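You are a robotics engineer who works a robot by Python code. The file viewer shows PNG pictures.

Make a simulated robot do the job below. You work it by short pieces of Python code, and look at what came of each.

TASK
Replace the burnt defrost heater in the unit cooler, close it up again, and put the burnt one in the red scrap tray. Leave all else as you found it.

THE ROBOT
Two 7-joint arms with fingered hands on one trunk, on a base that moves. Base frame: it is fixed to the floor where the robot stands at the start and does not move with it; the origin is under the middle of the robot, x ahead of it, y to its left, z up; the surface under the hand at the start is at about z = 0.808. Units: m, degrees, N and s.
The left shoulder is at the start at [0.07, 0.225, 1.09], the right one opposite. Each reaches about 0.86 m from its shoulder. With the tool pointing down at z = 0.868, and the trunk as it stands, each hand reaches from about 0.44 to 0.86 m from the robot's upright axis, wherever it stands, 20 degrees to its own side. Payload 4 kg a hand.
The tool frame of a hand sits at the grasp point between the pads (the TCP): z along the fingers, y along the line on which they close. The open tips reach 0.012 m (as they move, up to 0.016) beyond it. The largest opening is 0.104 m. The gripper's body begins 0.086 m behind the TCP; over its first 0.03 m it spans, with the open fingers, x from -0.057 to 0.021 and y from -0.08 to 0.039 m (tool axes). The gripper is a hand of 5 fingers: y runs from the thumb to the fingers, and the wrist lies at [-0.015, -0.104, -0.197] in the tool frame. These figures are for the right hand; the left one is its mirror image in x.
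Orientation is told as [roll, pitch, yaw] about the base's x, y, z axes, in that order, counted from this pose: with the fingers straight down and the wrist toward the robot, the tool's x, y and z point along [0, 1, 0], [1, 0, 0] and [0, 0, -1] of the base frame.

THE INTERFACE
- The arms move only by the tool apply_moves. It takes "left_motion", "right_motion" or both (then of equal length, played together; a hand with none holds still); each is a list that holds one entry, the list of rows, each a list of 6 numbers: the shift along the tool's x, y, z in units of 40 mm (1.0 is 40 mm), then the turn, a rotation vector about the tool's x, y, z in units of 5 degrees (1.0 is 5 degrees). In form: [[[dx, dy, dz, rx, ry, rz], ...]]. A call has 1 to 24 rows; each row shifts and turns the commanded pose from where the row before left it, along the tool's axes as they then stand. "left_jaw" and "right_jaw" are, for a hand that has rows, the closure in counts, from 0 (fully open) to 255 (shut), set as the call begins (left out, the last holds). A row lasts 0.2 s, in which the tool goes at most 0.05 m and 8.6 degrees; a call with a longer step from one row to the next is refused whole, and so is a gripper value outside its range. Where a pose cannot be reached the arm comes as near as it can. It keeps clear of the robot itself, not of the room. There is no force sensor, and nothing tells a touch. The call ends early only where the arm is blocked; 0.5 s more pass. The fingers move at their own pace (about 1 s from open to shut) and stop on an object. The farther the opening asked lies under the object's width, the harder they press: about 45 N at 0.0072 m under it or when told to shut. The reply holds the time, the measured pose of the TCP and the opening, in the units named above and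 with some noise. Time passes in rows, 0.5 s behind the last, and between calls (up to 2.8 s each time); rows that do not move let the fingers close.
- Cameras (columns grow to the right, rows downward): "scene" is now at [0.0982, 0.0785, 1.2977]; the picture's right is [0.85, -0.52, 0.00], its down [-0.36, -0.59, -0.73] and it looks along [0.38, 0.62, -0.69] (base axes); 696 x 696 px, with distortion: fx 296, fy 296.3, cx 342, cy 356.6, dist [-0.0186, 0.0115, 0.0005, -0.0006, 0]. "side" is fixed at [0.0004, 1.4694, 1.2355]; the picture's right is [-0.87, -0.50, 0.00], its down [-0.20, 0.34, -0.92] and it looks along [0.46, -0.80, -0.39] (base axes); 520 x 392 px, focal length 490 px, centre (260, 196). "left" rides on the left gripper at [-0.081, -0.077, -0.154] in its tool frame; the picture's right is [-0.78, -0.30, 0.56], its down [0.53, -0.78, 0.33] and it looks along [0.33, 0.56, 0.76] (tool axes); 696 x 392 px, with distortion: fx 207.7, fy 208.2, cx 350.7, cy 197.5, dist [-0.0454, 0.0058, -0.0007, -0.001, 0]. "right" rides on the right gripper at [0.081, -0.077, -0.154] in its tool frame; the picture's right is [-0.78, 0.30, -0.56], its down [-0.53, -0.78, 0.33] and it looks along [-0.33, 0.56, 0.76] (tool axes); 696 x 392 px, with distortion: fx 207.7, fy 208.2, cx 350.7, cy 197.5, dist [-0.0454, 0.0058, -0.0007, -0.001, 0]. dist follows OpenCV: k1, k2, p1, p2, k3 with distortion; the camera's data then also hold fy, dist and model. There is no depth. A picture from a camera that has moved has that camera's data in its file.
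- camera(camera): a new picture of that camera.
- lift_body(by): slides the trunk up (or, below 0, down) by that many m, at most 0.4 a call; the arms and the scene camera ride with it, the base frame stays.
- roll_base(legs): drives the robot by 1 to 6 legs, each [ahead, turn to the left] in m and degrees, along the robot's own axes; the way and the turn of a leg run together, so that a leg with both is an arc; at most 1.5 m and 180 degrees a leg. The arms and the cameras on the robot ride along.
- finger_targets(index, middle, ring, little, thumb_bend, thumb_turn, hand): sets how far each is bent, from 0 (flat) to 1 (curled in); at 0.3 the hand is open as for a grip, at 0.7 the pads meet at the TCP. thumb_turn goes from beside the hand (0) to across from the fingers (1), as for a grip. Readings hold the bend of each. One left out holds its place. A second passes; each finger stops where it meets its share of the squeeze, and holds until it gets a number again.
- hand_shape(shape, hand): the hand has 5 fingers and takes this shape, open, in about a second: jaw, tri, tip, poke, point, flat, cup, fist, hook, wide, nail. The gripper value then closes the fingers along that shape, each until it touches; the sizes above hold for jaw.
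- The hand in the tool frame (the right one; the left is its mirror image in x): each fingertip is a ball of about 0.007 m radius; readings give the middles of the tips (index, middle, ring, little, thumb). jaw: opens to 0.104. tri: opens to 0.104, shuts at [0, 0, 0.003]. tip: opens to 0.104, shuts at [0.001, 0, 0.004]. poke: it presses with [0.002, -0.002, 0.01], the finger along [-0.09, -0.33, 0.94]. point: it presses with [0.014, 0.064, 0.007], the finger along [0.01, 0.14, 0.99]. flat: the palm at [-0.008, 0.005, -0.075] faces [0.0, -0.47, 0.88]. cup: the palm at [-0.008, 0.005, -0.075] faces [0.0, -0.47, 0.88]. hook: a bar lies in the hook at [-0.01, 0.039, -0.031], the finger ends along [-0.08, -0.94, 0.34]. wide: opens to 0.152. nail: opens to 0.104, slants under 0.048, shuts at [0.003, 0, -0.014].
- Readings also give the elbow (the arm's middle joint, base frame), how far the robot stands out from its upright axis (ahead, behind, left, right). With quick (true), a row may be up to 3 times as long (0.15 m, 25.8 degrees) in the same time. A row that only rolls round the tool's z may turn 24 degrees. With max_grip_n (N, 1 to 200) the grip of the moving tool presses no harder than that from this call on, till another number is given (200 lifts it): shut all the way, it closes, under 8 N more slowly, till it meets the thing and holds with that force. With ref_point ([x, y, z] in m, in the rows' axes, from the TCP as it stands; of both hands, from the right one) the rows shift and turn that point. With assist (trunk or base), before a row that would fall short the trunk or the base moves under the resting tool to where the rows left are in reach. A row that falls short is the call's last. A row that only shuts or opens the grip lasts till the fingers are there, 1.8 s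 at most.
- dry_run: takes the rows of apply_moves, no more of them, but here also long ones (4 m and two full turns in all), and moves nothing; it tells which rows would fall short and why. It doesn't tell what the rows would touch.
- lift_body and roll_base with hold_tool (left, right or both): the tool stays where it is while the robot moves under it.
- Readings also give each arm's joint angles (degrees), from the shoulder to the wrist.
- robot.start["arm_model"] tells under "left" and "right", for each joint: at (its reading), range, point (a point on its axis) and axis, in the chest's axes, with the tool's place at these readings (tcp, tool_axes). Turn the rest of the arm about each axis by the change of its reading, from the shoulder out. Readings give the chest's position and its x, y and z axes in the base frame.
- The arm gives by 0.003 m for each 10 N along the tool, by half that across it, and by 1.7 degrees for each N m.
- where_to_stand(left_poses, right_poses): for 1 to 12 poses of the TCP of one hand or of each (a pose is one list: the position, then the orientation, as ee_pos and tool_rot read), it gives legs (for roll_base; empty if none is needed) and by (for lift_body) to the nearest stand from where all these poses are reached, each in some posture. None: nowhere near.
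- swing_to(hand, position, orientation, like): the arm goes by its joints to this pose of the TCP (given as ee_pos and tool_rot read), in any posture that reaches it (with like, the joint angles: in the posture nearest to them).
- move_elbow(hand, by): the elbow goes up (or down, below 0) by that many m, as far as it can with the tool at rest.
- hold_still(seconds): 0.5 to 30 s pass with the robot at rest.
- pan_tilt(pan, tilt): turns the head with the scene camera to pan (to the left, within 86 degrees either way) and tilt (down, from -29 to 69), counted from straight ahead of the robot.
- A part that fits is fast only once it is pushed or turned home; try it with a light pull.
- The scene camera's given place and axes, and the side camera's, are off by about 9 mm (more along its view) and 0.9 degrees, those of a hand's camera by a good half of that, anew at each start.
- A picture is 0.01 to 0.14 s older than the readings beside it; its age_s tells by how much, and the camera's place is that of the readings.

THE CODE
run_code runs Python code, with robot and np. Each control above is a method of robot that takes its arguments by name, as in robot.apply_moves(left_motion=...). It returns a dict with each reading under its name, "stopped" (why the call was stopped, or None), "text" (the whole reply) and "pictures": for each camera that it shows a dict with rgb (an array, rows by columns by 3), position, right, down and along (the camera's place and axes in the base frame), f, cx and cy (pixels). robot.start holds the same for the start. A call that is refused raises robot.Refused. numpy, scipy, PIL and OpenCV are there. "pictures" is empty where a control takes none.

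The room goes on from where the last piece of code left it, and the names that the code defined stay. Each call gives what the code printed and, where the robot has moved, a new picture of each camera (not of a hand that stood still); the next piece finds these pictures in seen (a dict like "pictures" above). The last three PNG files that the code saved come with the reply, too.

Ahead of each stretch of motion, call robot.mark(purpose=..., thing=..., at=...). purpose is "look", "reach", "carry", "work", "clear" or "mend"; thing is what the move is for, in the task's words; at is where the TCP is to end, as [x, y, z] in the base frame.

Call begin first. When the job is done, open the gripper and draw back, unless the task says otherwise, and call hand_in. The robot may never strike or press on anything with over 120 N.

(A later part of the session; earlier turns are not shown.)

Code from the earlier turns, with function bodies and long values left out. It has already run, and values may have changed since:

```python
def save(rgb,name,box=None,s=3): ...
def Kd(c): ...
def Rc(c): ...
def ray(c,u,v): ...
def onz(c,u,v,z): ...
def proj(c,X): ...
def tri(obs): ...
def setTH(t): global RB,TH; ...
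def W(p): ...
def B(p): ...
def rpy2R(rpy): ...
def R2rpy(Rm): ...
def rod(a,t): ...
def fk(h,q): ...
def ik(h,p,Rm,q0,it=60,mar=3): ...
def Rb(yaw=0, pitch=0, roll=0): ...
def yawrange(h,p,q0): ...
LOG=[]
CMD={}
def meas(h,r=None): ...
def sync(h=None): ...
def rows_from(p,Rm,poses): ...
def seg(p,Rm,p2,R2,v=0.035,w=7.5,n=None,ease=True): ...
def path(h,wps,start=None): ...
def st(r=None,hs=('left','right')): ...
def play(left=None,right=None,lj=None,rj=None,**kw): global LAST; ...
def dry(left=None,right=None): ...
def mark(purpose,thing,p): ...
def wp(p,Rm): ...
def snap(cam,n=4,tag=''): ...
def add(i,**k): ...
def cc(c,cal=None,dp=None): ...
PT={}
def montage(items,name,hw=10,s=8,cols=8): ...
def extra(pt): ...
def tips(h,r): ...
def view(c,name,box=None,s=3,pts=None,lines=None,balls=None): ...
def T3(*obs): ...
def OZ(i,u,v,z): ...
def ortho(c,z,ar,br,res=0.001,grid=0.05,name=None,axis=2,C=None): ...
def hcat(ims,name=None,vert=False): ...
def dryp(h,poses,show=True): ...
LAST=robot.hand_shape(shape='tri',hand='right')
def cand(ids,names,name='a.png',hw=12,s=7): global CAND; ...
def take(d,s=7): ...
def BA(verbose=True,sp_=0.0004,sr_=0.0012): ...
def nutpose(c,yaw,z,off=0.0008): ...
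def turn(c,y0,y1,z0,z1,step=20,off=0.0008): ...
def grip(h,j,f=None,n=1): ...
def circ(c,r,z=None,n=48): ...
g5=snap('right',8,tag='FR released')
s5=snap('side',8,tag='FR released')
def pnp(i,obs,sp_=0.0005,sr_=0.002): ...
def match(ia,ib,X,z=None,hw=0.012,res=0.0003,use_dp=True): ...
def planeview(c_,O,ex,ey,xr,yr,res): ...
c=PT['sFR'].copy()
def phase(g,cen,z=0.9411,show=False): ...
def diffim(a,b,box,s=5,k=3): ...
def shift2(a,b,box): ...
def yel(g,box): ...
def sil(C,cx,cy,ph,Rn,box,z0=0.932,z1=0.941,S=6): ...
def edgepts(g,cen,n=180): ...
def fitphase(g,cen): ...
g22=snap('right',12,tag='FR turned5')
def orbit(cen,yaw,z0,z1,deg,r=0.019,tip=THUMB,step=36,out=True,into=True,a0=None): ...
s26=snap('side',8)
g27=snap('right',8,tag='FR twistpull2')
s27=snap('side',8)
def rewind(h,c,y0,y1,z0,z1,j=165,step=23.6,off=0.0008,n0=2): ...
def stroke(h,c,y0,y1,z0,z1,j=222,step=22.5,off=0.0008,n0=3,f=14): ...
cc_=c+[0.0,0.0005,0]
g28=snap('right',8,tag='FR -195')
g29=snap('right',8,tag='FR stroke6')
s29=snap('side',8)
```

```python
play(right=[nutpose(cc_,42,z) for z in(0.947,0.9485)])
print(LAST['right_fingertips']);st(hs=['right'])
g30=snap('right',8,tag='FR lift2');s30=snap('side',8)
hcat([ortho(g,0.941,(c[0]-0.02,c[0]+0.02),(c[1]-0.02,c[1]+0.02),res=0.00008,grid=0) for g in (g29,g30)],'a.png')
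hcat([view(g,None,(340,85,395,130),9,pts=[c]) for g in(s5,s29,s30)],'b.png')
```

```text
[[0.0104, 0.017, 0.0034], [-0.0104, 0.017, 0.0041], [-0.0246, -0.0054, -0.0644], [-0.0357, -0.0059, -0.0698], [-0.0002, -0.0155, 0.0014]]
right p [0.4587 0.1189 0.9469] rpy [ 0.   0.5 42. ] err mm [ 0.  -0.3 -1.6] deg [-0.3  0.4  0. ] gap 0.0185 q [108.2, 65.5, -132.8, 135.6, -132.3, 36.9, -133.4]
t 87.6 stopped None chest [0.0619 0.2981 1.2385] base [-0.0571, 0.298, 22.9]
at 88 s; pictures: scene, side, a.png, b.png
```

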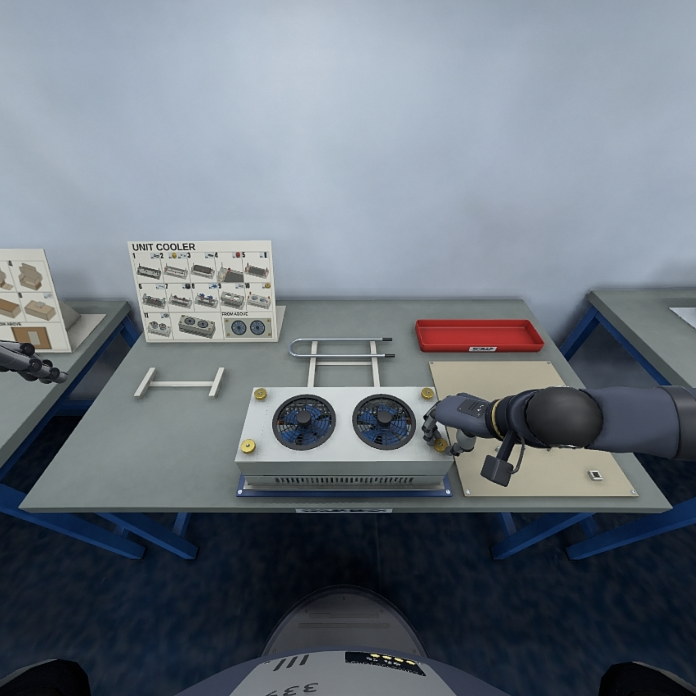

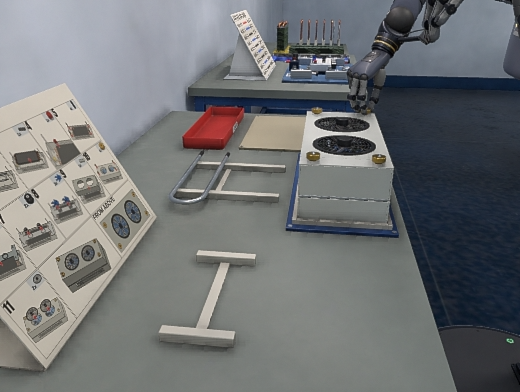

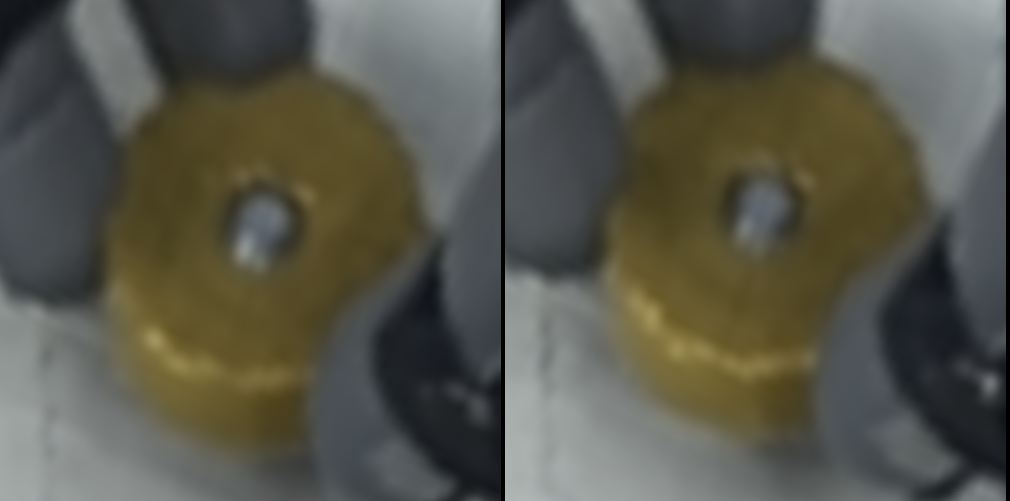

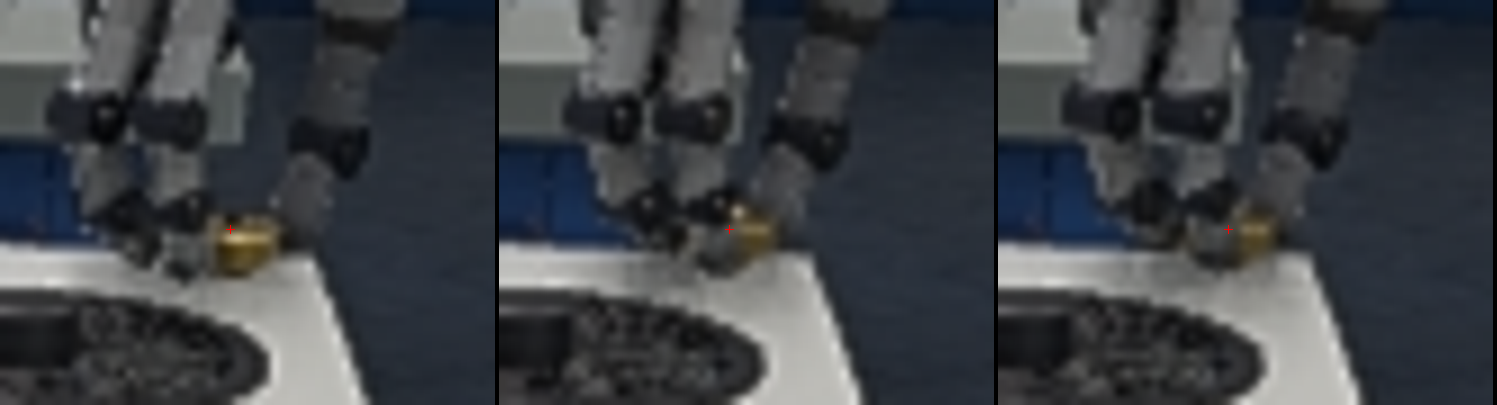

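```python
def nutz_side(g,box):
    y=np.clip(yel(g,box)-8,0,None);Y,X=np.mgrid[box[1]:box[3],box[0]:box[2]]
    return round(float((y*Y).sum()/y.sum()),2)
rewind('right',cc_,42,-195,0.9455,0.9415,n0=2)
g31=snap('right',8,tag='FR -195');s31=snap('side',8)
stroke('right',cc_,-195,42,0.9415,0.947,j=228)
g32=snap('right',8,tag='FR stroke7');s32=snap('side',8)
hcat([hcat([ortho(g,0.941,(c[0]-0.02,c[0]+0.02),(c[1]-0.02,c[1]+0.02),res=0.00008,grid=0) for g in gs]) for gs in ((g28,g31),(g30,g32))],'a.png',vert=True)
hcat([view(g,None,(340,85,395,130),9,pts=[c]) for g in(LOG[5],s31,s32)],'b.png')
```

```text
rewind z 0.942 err [-0.  -0.9  0.5] gap 0.0374 t 90.6 [93.8, 40.6, -113.2, 98.5, -54.6, 83.4, 63.9]
stroke -195 42 z 0.9444 err [ 0.  -1.3 -2.6] gap 0.0165 t 94.7
at 95 s; pictures: scene, side, a.png, b.png
```

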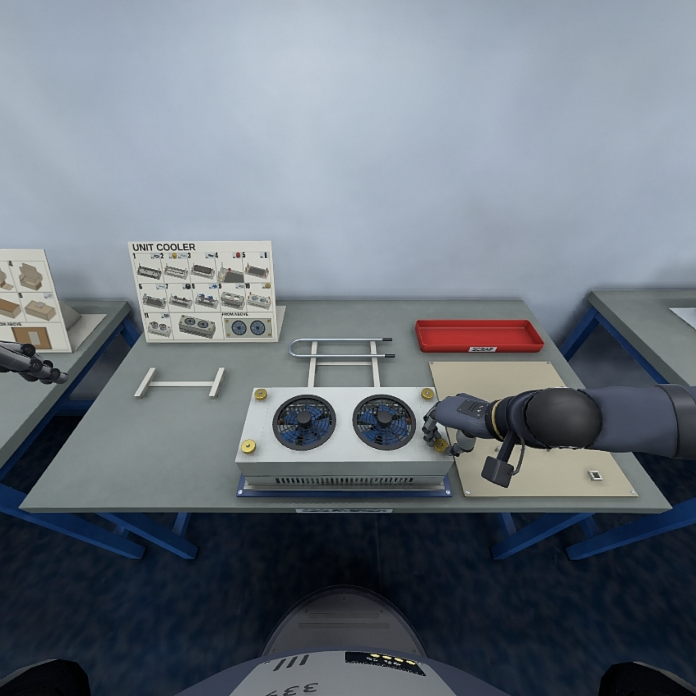

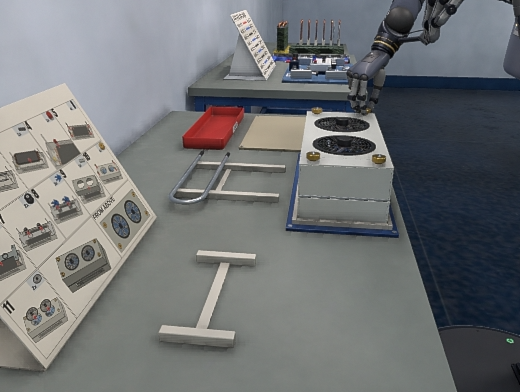

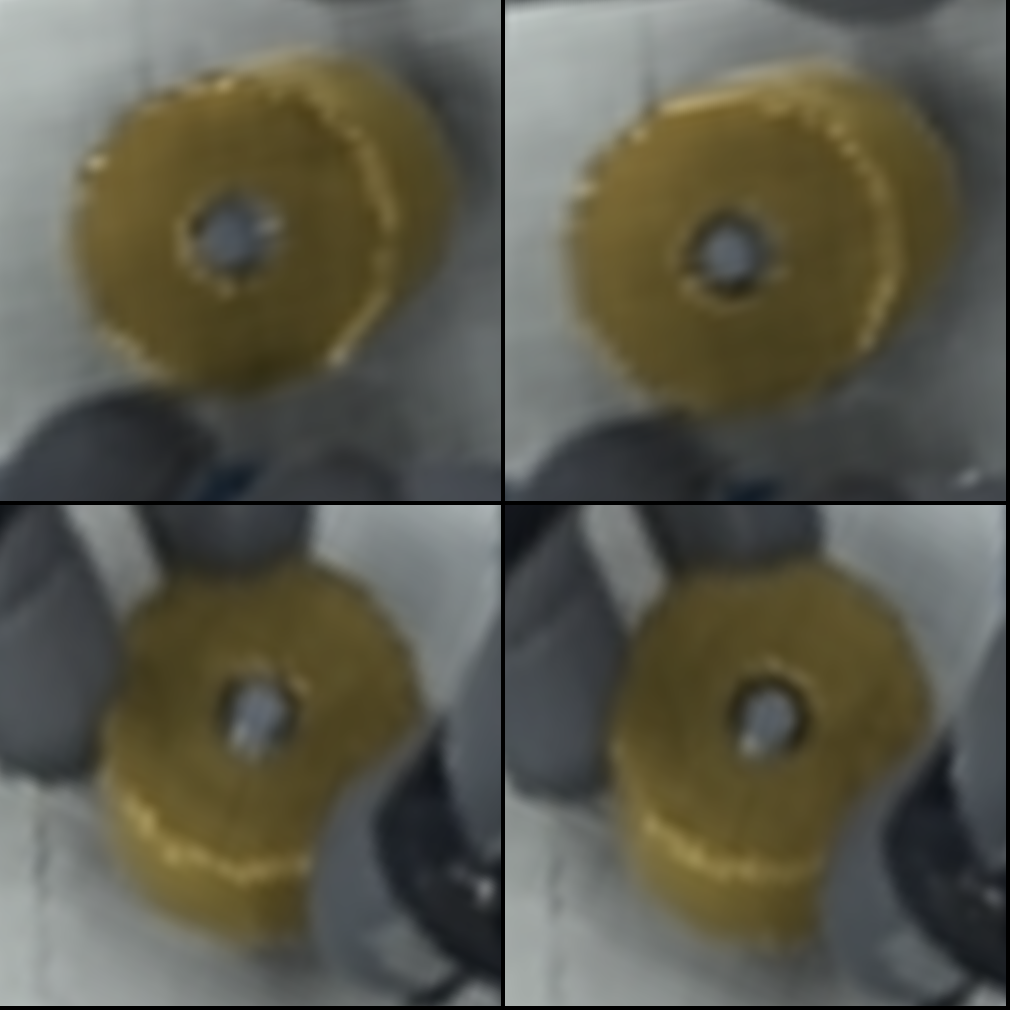

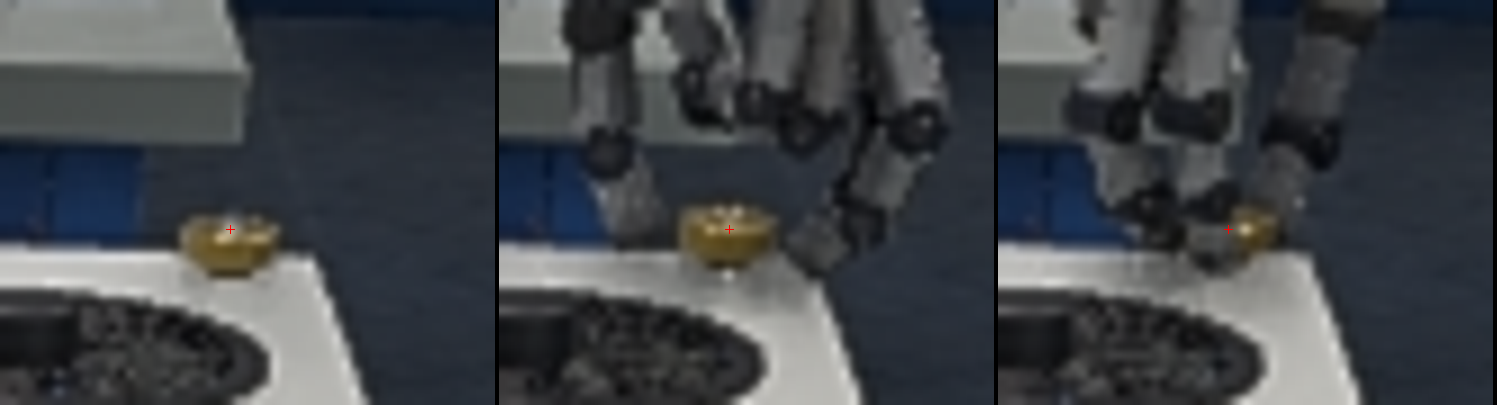

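```python
cen=c+[0.0006,0.0,0]
rewind('right',cen,42,-180,0.9445,0.9425,j=155,off=0)
print(LAST['right_fingertips'])
s33=snap('side',8,'before roll2');g33=snap('right',6)
TB=np.array(LAST['right_fingertips'][4])
play(right=orbit(cen,-180,0.9422,0.9442,756,r=0.0165,tip=TB)+[nutpose(cen,-180,0.9442,0)])
print(LAST['right_fingertips']);st(hs=['right'])
s34=snap('side',8,'after roll2');g34=snap('right',6)
hcat([view(g,None,(340,85,395,130),9,pts=[c]) for g in(LOG[5],s33,s34)],'b.png')
hcat([ortho(g,0.941,(c[0]-0.02,c[0]+0.02),(c[1]-0.02,c[1]+0.02),res=0.00008,grid=0) for g in (g33,g34)],'a.png')
print([nutz_side(g,(357,100,375,119)) for g in (LOG[5],s31,s33,s34)],shift2(LOG[5],s34,(311,119,345,135)))
```

```text
rewind z 0.9438 err [ 1.3 -3.1  1.3] gap 0.0413 t 97.6 [93.5, 36.9, -112.6, 98.0, -58.3, 89.9, 54.8]
[[0.0084, 0.0286, 0.0045], [-0.0085, 0.0274, 0.0043], [-0.0251, -0.0072, -0.0554], [-0.0355, -0.0087, -0.0619], [0.0, -0.028, 0.0032]]
[[0.0084, 0.0286, 0.0045], [-0.0085, 0.0274, 0.0043], [-0.0251, -0.0072, -0.0554], [-0.0355, -0.0087, -0.0619], [0.0, -0.028, 0.0032]]
right p [0.4625 0.1178 0.9462] rpy [  0.    0.2 179.9] err mm [ 2.6 -1.5  2. ] deg [-0.  -0.2 -0.1] gap 0.0414 q [93.7, 37.0, -112.6, 98.2, -58.3, 89.7, 54.7]
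t 102.6 stopped None chest [0.0611 0.2978 1.2424] base [-0.0571, 0.298, 22.9]
[112.14, 110.81, 110.58, 110.37] [-0.35 -0.27]
at 103 s; pictures: scene, right, side, b.png, a.png
```

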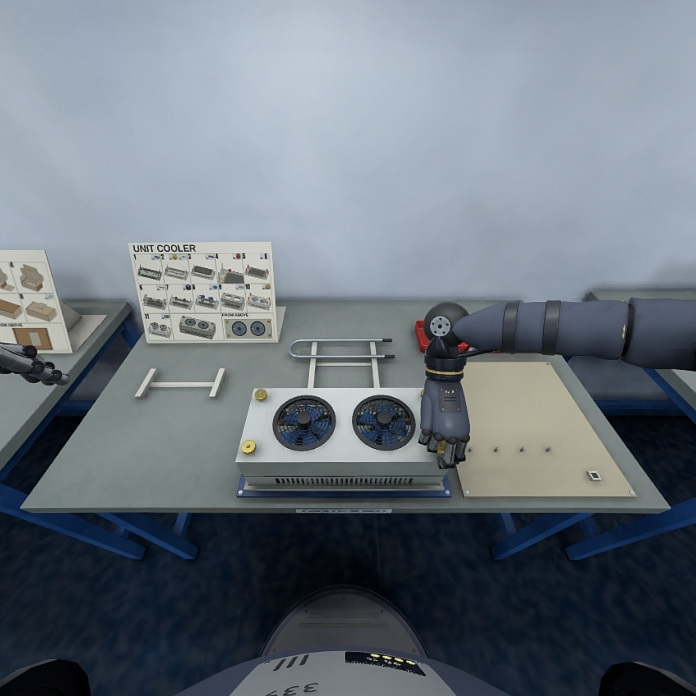

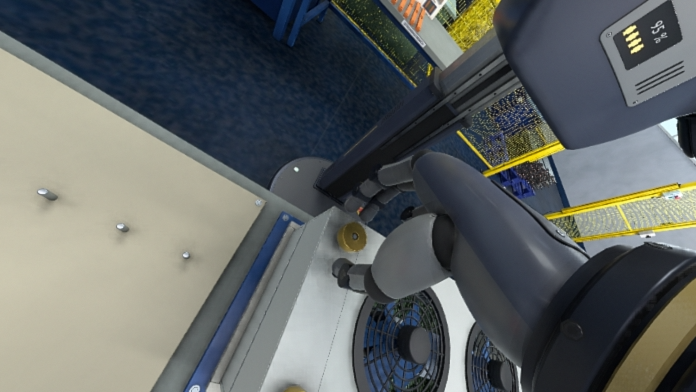

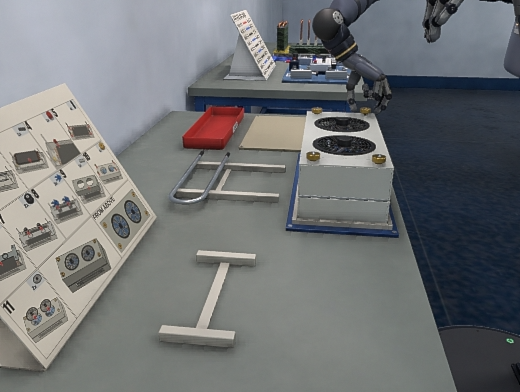

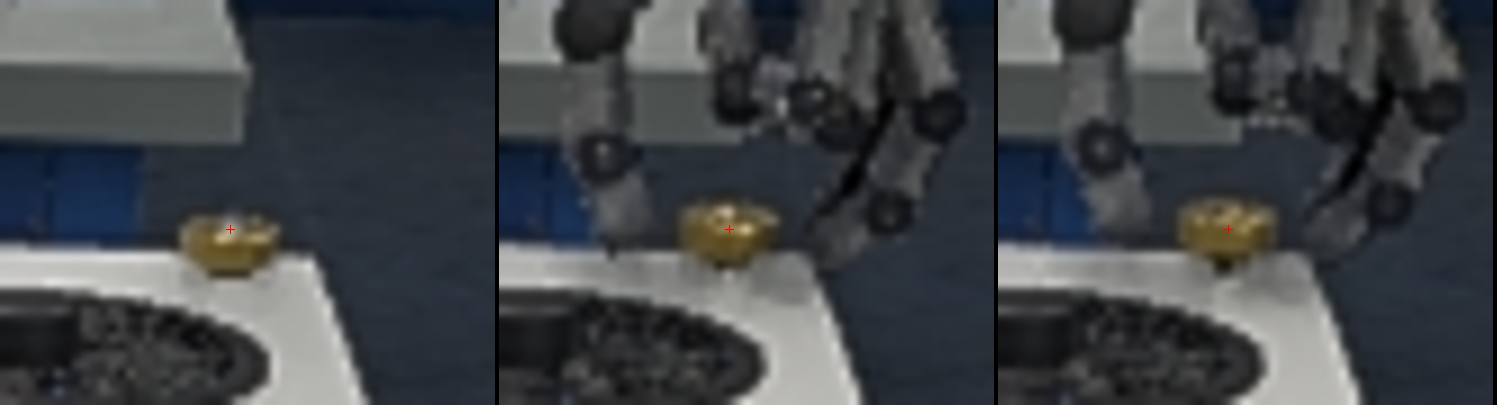

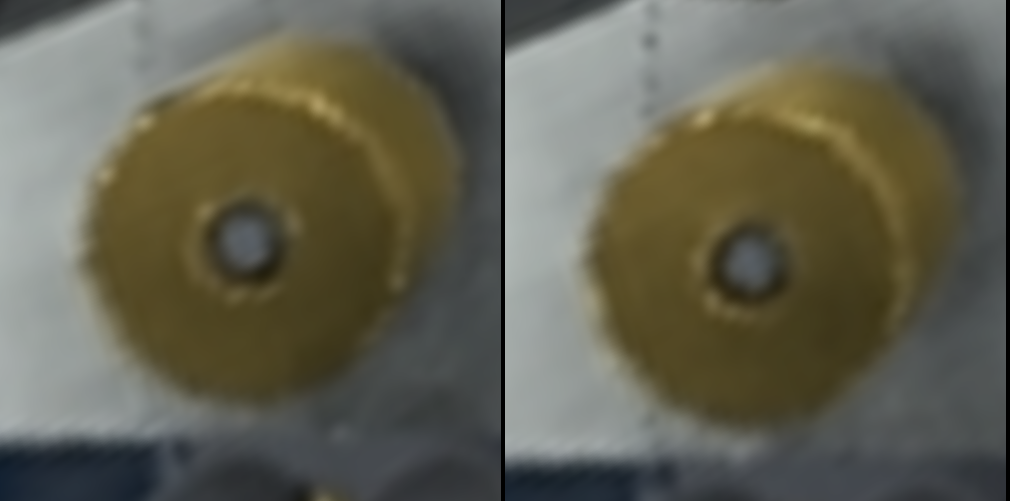

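```python
cen=c+[0.0,0.0005,0]
stroke('right',cen,-180,42,0.9418,0.9478,j=228)
g35=snap('right',8,tag='FR stroke8');s35=snap('side',8)
hcat([ortho(g,0.941,(c[0]-0.02,c[0]+0.02),(c[1]-0.02,c[1]+0.02),res=0.00008,grid=0) for g in (g32,g35)],'a.png')
hcat([view(g,None,(340,85,395,130),9,pts=[c]) for g in(s34,s32,s35)],'b.png')
```

```text
stroke -180 42 z 0.9486 err [ 0.1 -1.   0.8] gap 0.016 t 105.7
at 106 s; pictures: scene, right, side, a.png, b.png
```

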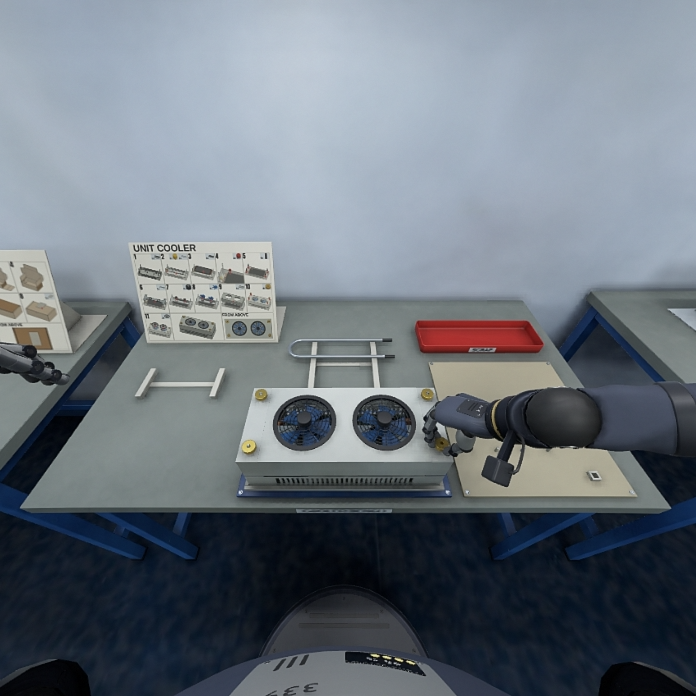

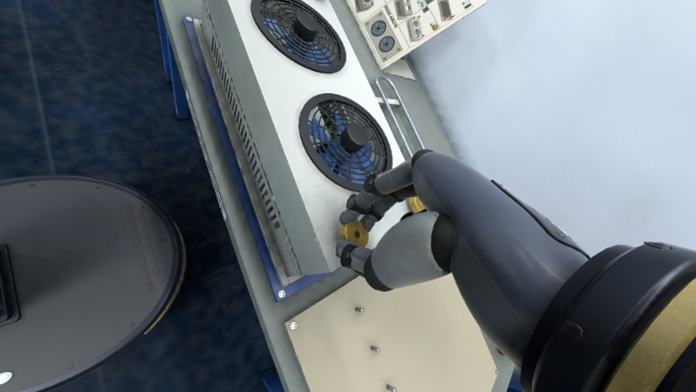

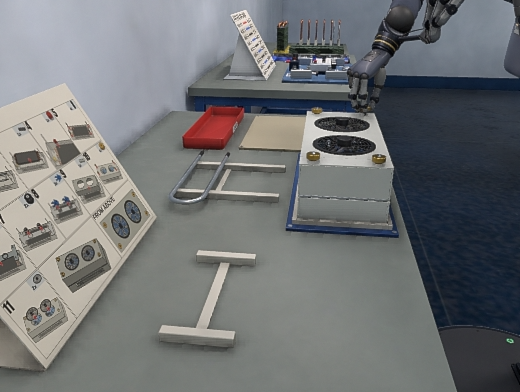

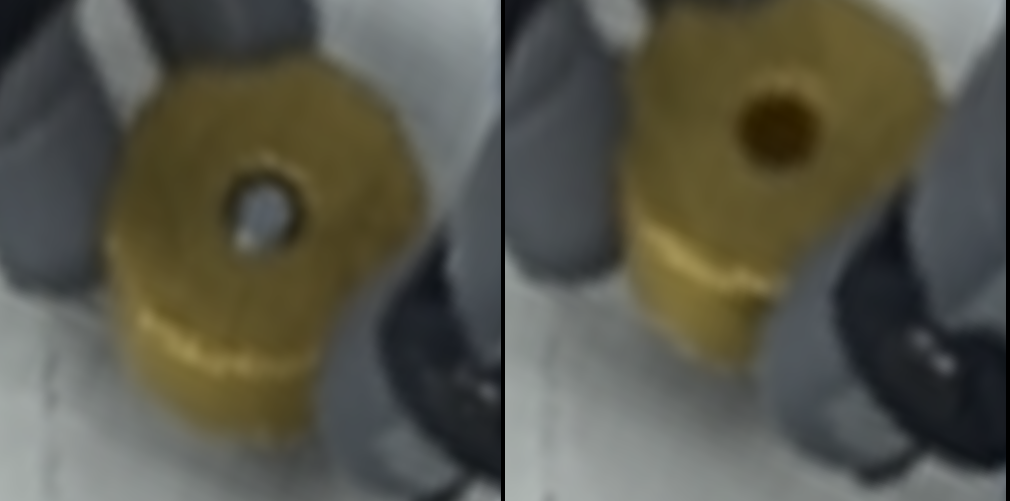

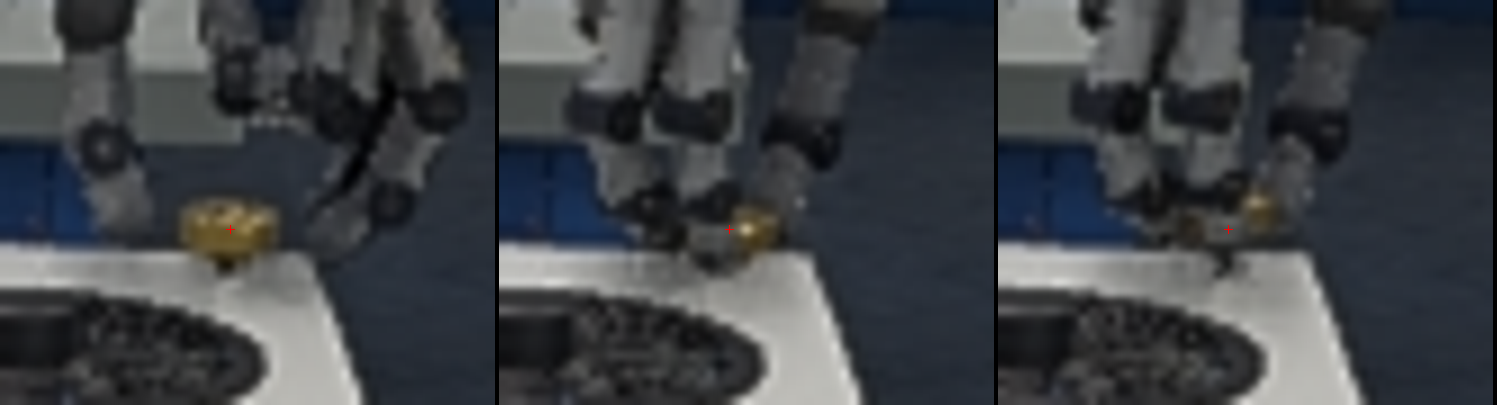

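```python
PARK={'sFR':np.array([0.462,-0.005]),'sBR':np.array([0.462,-0.065])}
pk=PARK['sFR']
mark('carry','front right cover nut',(pk[0],pk[1],0.821))
play(right=path('right',[nutpose(cen,42,0.958)+(dict(n=2),),nutpose(cen,42,0.972)+(dict(n=1),),((0.461,0.06,0.975),Rb(25),dict(n=2)),((pk[0],pk[1]+0.005,0.93),Rb(5),dict(n=3)),((pk[0],pk[1],0.84),Rb(-25),dict(n=4))]))
print(LAST['right_fingertips']);st(hs=['right'])
g36=snap('right',8,tag='nut over board');sc=snap('scene',6)
p_,R_=meas('right')
view(g36,'a.png',(315,195,395,285),9,lines=[circ(p_,0.013,p_[2]+0.003),circ(p_,0.013,p_[2]-0.006)])
view(sc,'b.png',(420,400,540,500),8,pts=[p_])
```

```text
[[0.0084, 0.0111, 0.0035], [-0.0092, 0.0137, 0.0041], [-0.0262, -0.0043, -0.0661], [-0.0374, -0.0055, -0.0699], [0.0006, -0.0168, 0.0017]]
right p [ 0.4629 -0.008   0.8399] rpy [  0.    0.  -24.7] err mm [ 0.9 -3.  -0.1] deg [0.  0.  0.3] gap 0.0149 q [84.3, 65.7, -130.3, 129.4, -163.5, 70.4, -63.1]
t 108.6 stopped None chest [0.0596 0.2969 1.2383] base [-0.0571, 0.298, 22.9]
at 109 s; pictures: scene, right, side, a.png, b.png
```

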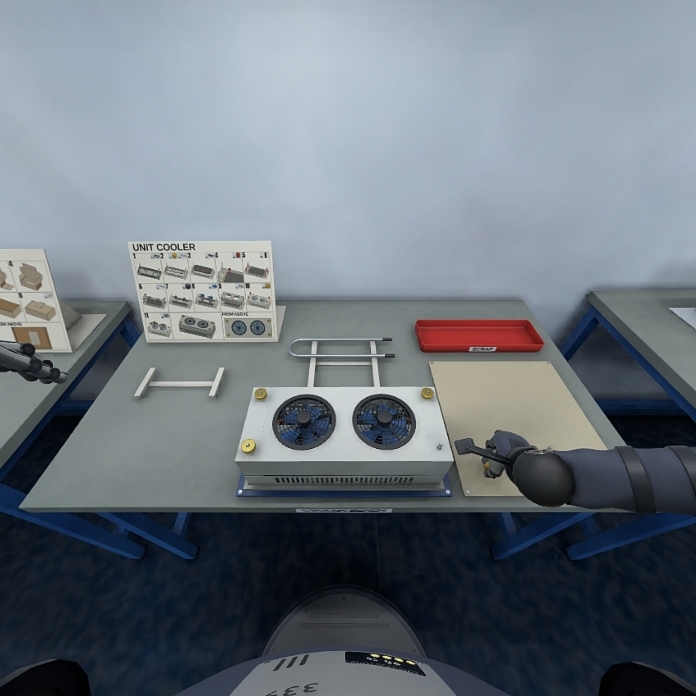

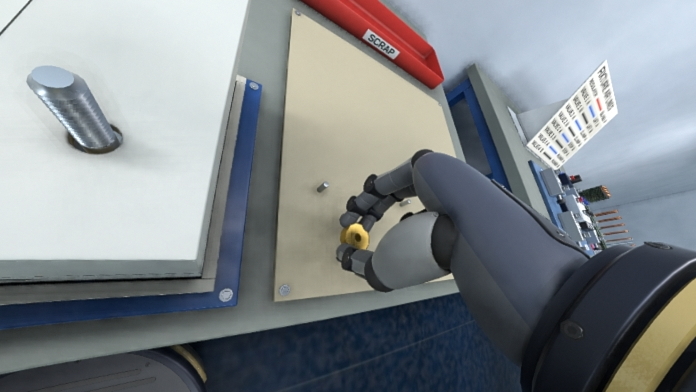

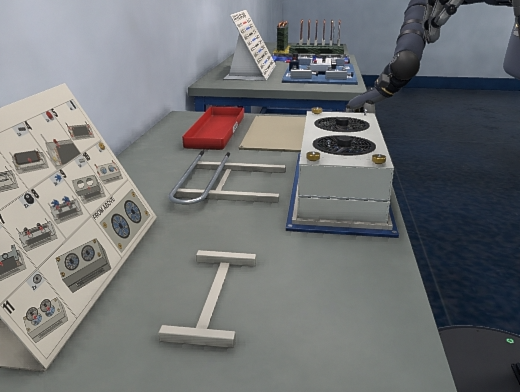

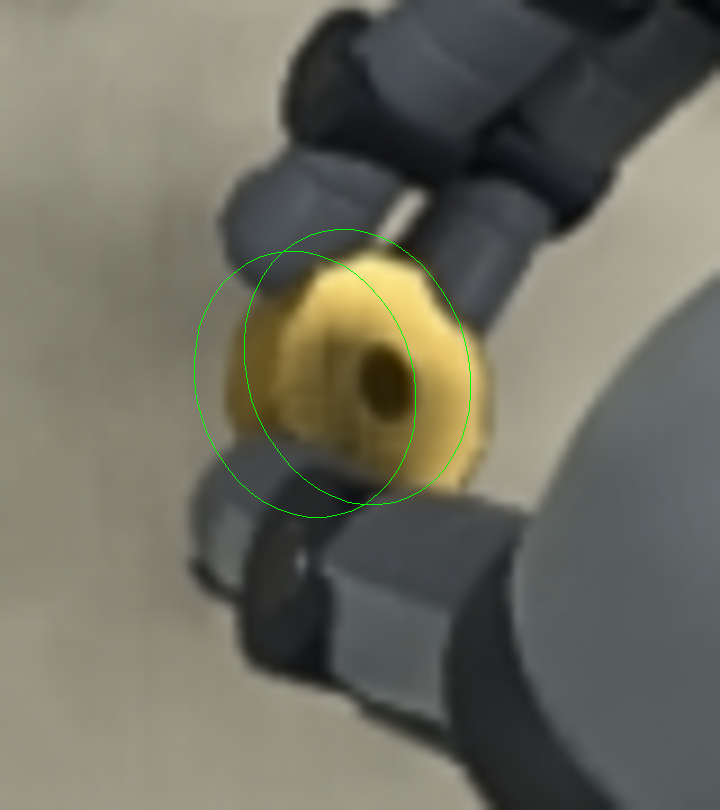

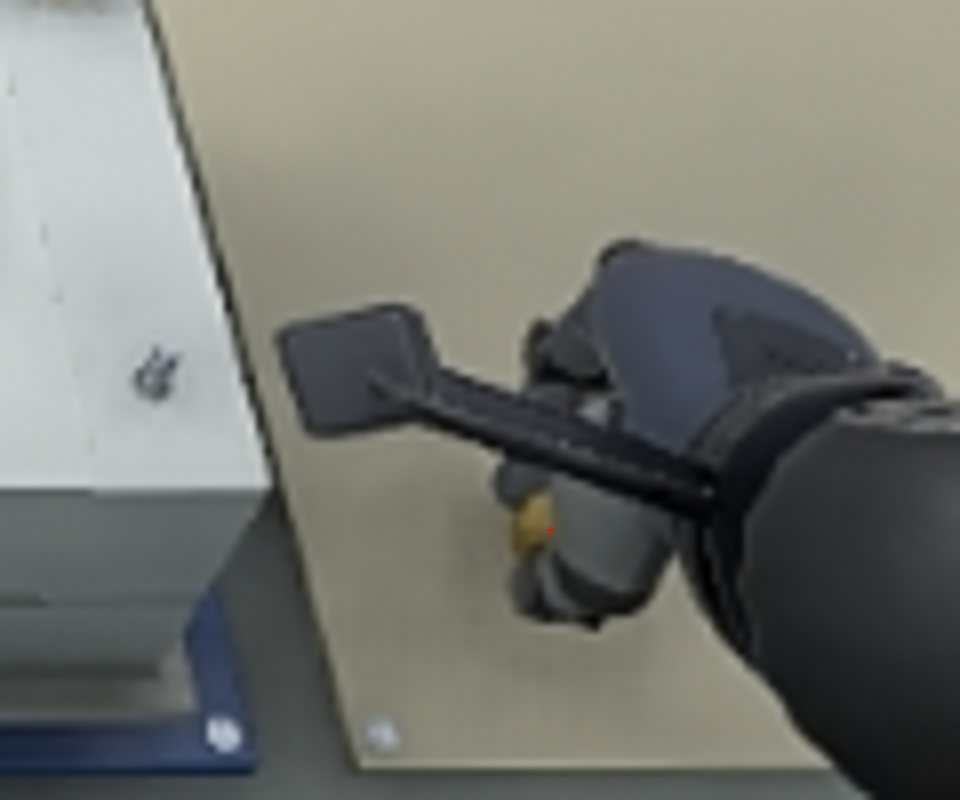

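```python
play(right=path('right',[((pk[0],pk[1],0.825),Rb(-28),dict(n=2)),((pk[0],pk[1],0.8203),Rb(-28),dict(n=2))]))
st(hs=['right'])
g37=snap('right',6,tag='nut down')
mark('clear','front right cover nut',(pk[0],pk[1],0.85))
play(right=[CMD['right']]*3+path('right',[((pk[0],pk[1],0.85),Rb(-32),dict(n=2))]),rj=155)
st(hs=['right'])
g38=snap('right',6,tag='nut parked');sc=snap('scene',6)
hcat([view(g,None,(290,190,390,300),7) for g in(g37,g38)],'a.png')
view(sc,'b.png',(420,400,540,500),8)
```

```text
right p [ 0.4627 -0.0077  0.8209] rpy [  0.    0.1 -28. ] err mm [ 0.7 -2.7  0.6] deg [ 0.   0.1 -0. ] gap 0.0156 q [92.6, 56.1, -145.3, 126.5, -163.9, 69.1, -48.3]
t 109.9 stopped None chest [0.0602 0.297  1.2388] base [-0.0571, 0.298, 22.9]
right p [ 0.4627 -0.0075  0.8519] rpy [  0.1   0.1 -31.6] err mm [ 0.7 -2.5  1.9] deg [0.1 0.  0.4] gap 0.0413 q [91.0, 61.2, -136.7, 130.1, -158.9, 74.5, -53.9]
t 112.4 stopped None chest [0.0614 0.2986 1.2422] base [-0.0571, 0.298, 22.9]
at 112 s; pictures: scene, right, side, a.png, b.png
```

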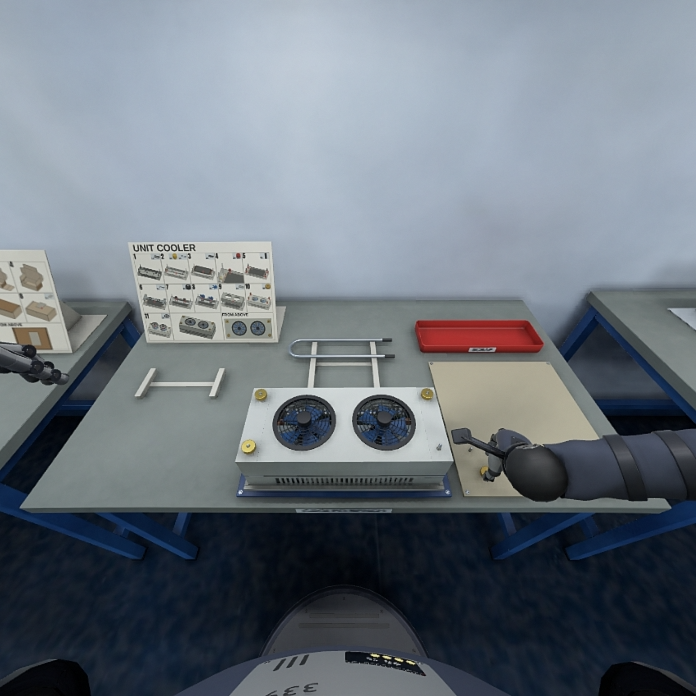

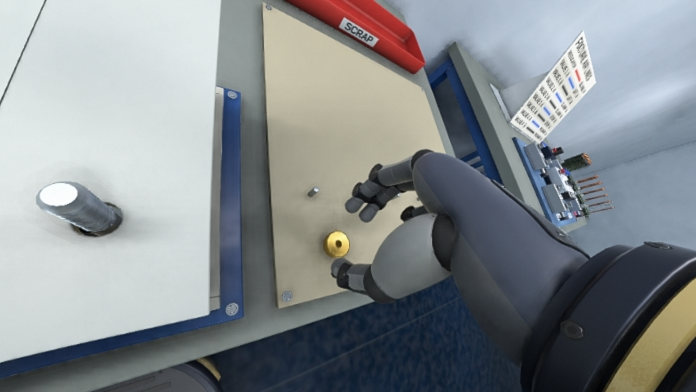

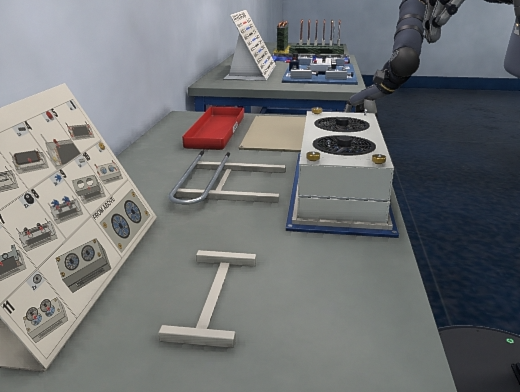

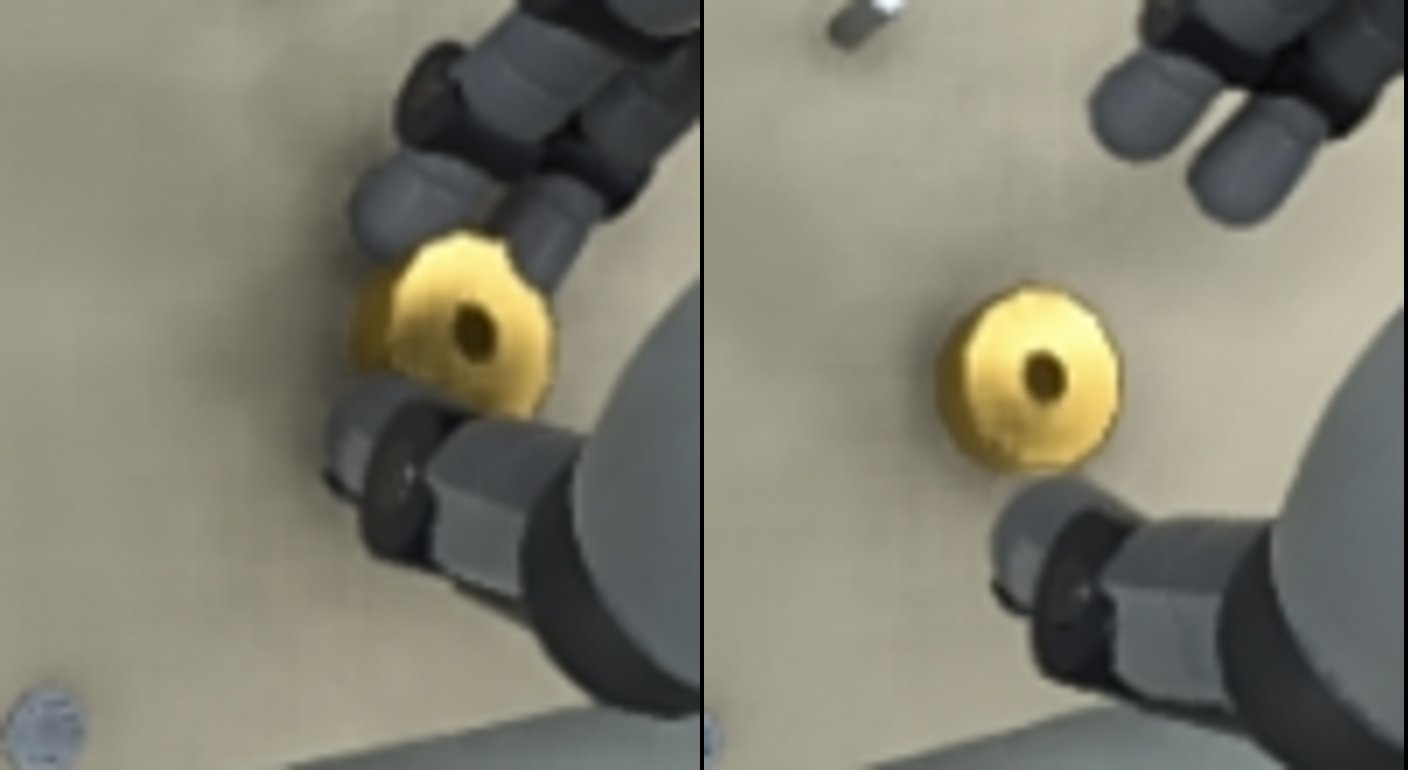

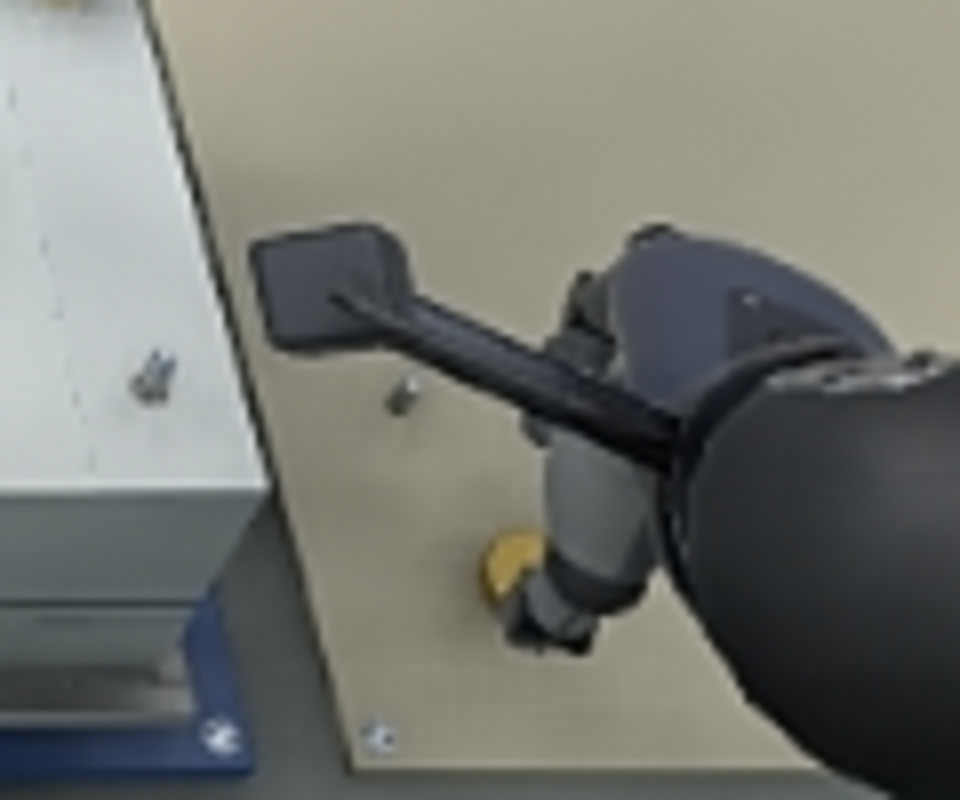

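```python
print(g36['id'],g37['id'],g38['id'])
hcat([view(g,None,(0,0,200,260),3) for g in(g36,g37,g38)],'a.png')
T3((g36['id'],52,76),(g38['id'],59,194));T3((g36['id'],96,139),(g38['id'],97,218))
print('nut1',OZ(g38['id'],290+(1044-704)/7,190+376/7,0.822))
Mm=np.diag([1,-1,1.])
def mirror_q(qr):
    p,Rm,pts,_=fk('right',qr);Rl=Mm@Rm@np.diag([-1,1,1.]);best=[]
    for sg in np.array(np.meshgrid(*[[1,-1]]*4)).reshape(4,-1).T:
        q=np.array(qr,float);q[2]*=sg[0];q[4]*=sg[1];q[5]*=sg[2];q[6]*=sg[3]
        pl,Rl2,ptl,_=fk('left',q);best.append((np.linalg.norm(pl-Mm@p)+np.linalg.norm(Rl2-Rl)*0.1+np.linalg.norm(ptl[3]-Mm@pts[3]),sg))
    return sorted(best,key=lambda x:x[0])[:2]
print(mirror_q([98.1,26.1,-118.6,118.3,-94.6,101.9,1.5]))
for n in('sFL','sBL'):
  p=PT[n]
  for sgn in(1,-1):
    print(n,sgn)
    dryp('left',[(np.array([0.47,0.65,1.12]),Rb(0)),(np.array([0.52,0.55,1.03]),Rb(0)),(p+[0,0,0.03],Rb(0)),(p,Rb(0))]+[(p,Rb(sgn*15*k)) for k in range(1,17)])
```

```text
82 84 85
[0.4588 0.1177 0.947 ] [[-5.6, -0.9], [4.6, -0.8]]
[0.4595 0.1185 0.9292] [[-3.6, -0.1], [3.2, -0.8]]
nut1 [ 0.459  -0.0093  0.822 ]
[(np.float64(0.0005629043056549997), array([1, 1, 1, 1])), (np.float64(0.009859316595196984), array([ 1,  1,  1, -1]))]
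sFL 1
left hand would fall short: row 10, 11, 12, 13, 14, 15, 16, 17, 18, 19, 20 (row 10: joint 6, 7 at its end (1 is at the shoulder); short by 0.003 m and 8.0 degrees; another posture of the arm reaches the last pose; with assist the robot looks for a place from which the rows are in reach)
left 
sFL -1
every row is in reach
left 
sBL 1
left hand would fall short: row 13, 14, 15, 16, 17, 18, 19, 20 (row 13: joint 3, 7 at its end (1 is at the shoulder); short by 0.001 m and 8.0 degrees; another posture of the arm reaches the last pose; with assist the robot looks for a place from which the rows are in reach)
left 
sBL -1
left hand would fall short: row 20 (row 20: joint 6, 7 at its end (1 is at the shoulder); short by 0.0 m and 14.0 degrees; another posture of the arm reaches the last pose; with assist the robot looks for a place from which the rows are in reach)
left
at 112 s; pictures: scene, side, a.png
```

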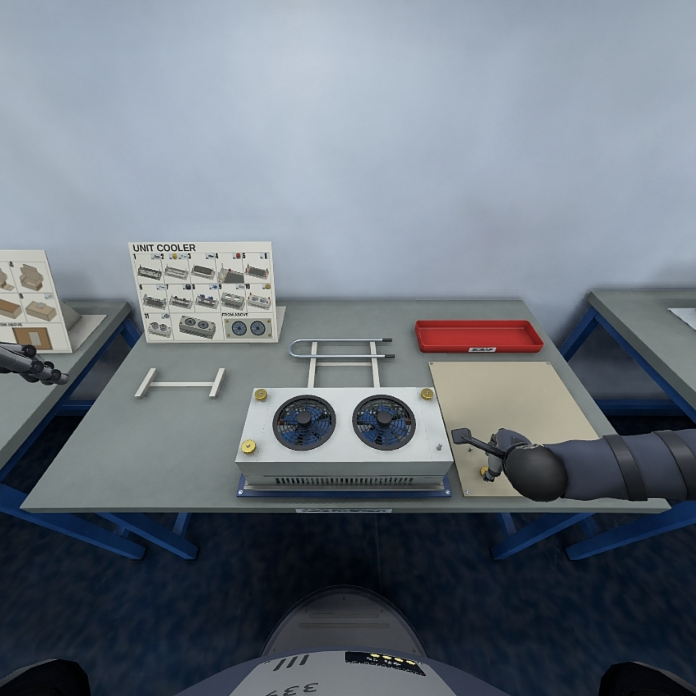

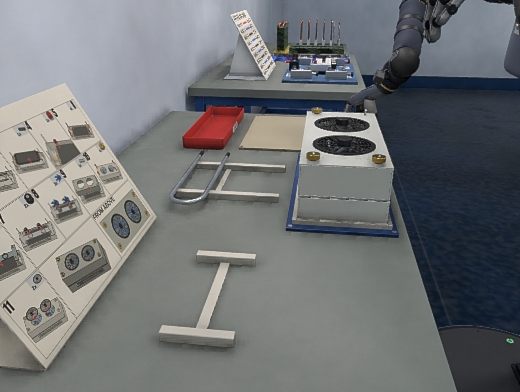

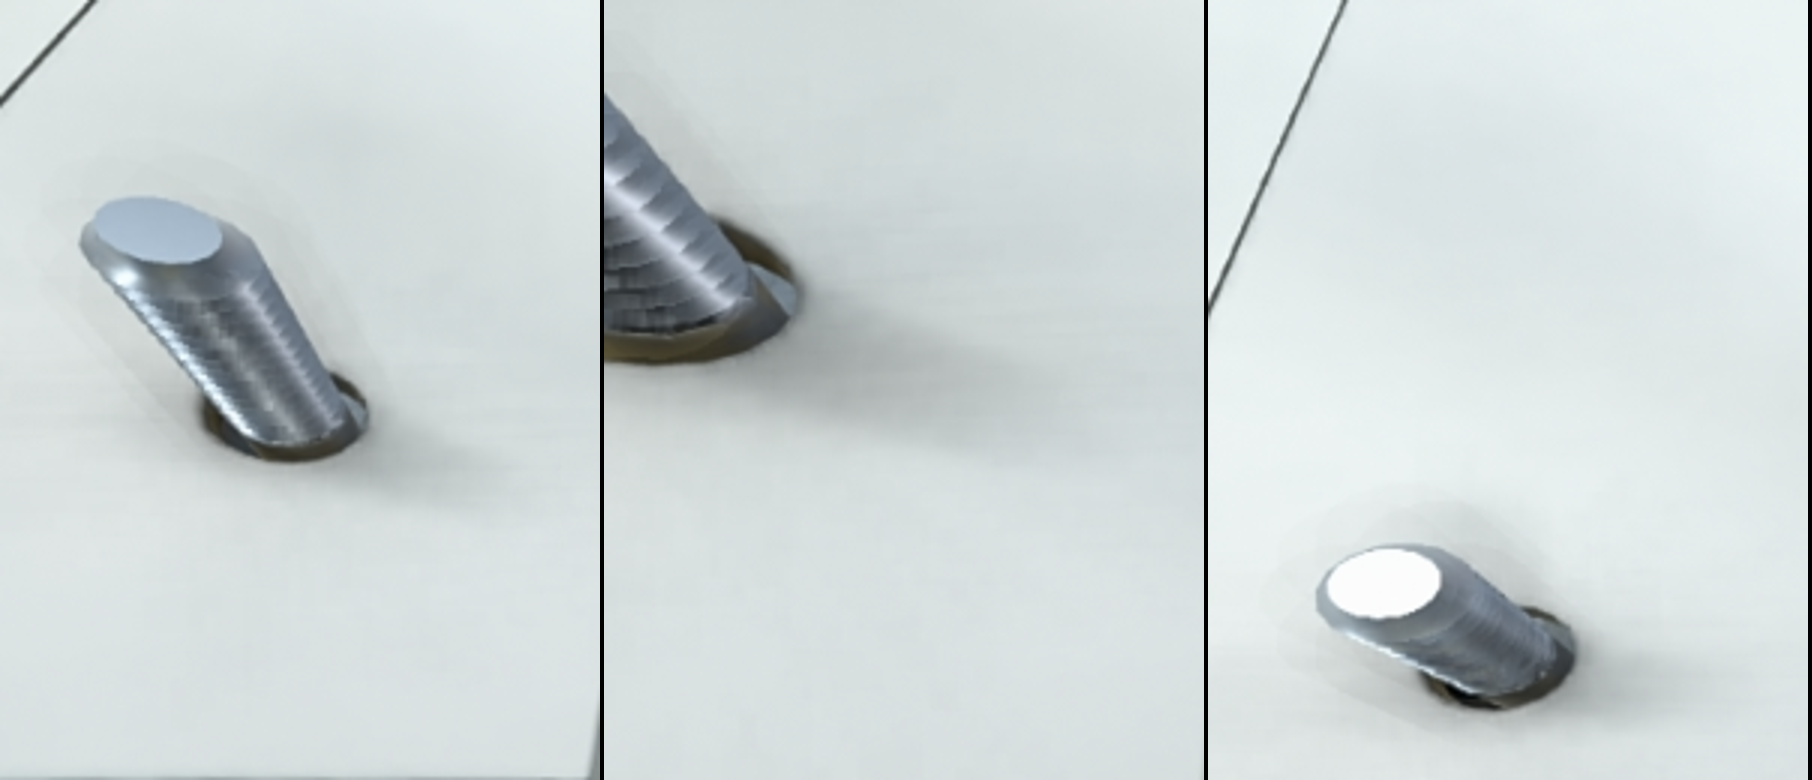

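```python
from scipy.interpolate import CubicSpline, PchipInterpolator
def spl(h,pts,yaws,n,start=None,pitch=None):
    "smooth path through pts (bench) with yaw (deg, unwrapped; first entry = now)"
    p0=(start or CMD[h])[0];Pn=np.array([p0]+[np.array(p,float) for p in pts])
    s=np.r_[0,np.cumsum(np.linalg.norm(np.diff(Pn,axis=0),axis=1))];s/=s[-1]
    f=PchipInterpolator(s,Pn);u=np.arange(1,n+1)/n
    ys=np.interp(u,np.linspace(0,1,len(yaws)),yaws)
    ps=np.interp(u,np.linspace(0,1,len(pitch)),pitch) if pitch is not None else np.zeros(n)
    return [(f(t),Rb(y,q)) for t,y,q in zip(u,ys,ps)]
cBR=PT['sBR']+[0.0007,0,0];cFL=PT['sFL']+[0.0002,0,0]
r1=spl('right',[(0.475,-0.005,0.95),(0.53,0.05,1.01)],[-32,-108],9)
l1=spl('left',[(0.47,0.65,1.12),(0.51,0.56,1.05)],[0,-75],9)
r2=spl('right',[(0.572,0.11,0.995),cBR+[0,0,0.022]],[-108,-195],14,start=r1[-1])
l2=spl('left',[(0.47,0.49,1.0),cFL+[0,0,0.022]],[-75,-194],14,start=l1[-1])
r=dry(left=l1+l2,right=r1+r2)
if 'every row' in r['text']:
    mark('reach','back right and front left cover nuts',cBR)
    LAST=robot.hand_shape(shape='tri',hand='left')
    play(left=l1,right=r1,lj=155)
    gl=snap('left',6,'to FL');gr=snap('right',6,'to BR')
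    play(left=l2,right=r2)
    st()
    gl2=snap('left',6,'over FL');gr2=snap('right',6,'over BR')
    cand([gl['id'],gl2['id'],gr['id'],gr2['id']],['sFL','sBL','sBR','pFL','pBL','pBR','bBL','p1','p2'],hw=11,s=8)
```

```text
every row is in reach
left fingertips at the last pose, as now bent (base frame): [[0.182, 0.613, 0.961], [0.184, 0.596, 0.96], [0.186, 0.579, 0.964], [0.191, 0.565, 0.983], [0.299, 0.625, 0.962]]
right fingertips at the last pose, as now bent (base frame): [[0.464, 0.321, 0.96], [0.462, 0.339, 0.96], [0.493, 0.36, 1.019], [0.492, 0.371, 1.026], [0.518, 0.338, 0.961]]
left p [0.4612 0.4734 0.9636] rpy [  0.2   0.  166.1] err mm [ 2.2 -2.1  0.4] deg [-0.2  0.   0.1] gap 0.0387 q [84.8, 36.0, -97.2, 99.4, 112.7, -104.3, -128.7]
right p [0.5812 0.1174 0.965 ] rpy [  0.   -0.3 165. ] err mm [ 0.9 -2.1  1.7] deg [0.1 0.3 0. ] gap 0.0414 q [95.1, 25.3, -116.4, 64.8, -46.7, 95.4, 47.0]
t 120.1 stopped None chest [0.0618 0.2982 1.2414] base [-0.0571, 0.298, 22.9]
at 120 s; pictures: scene, right, left, side, a.png
```

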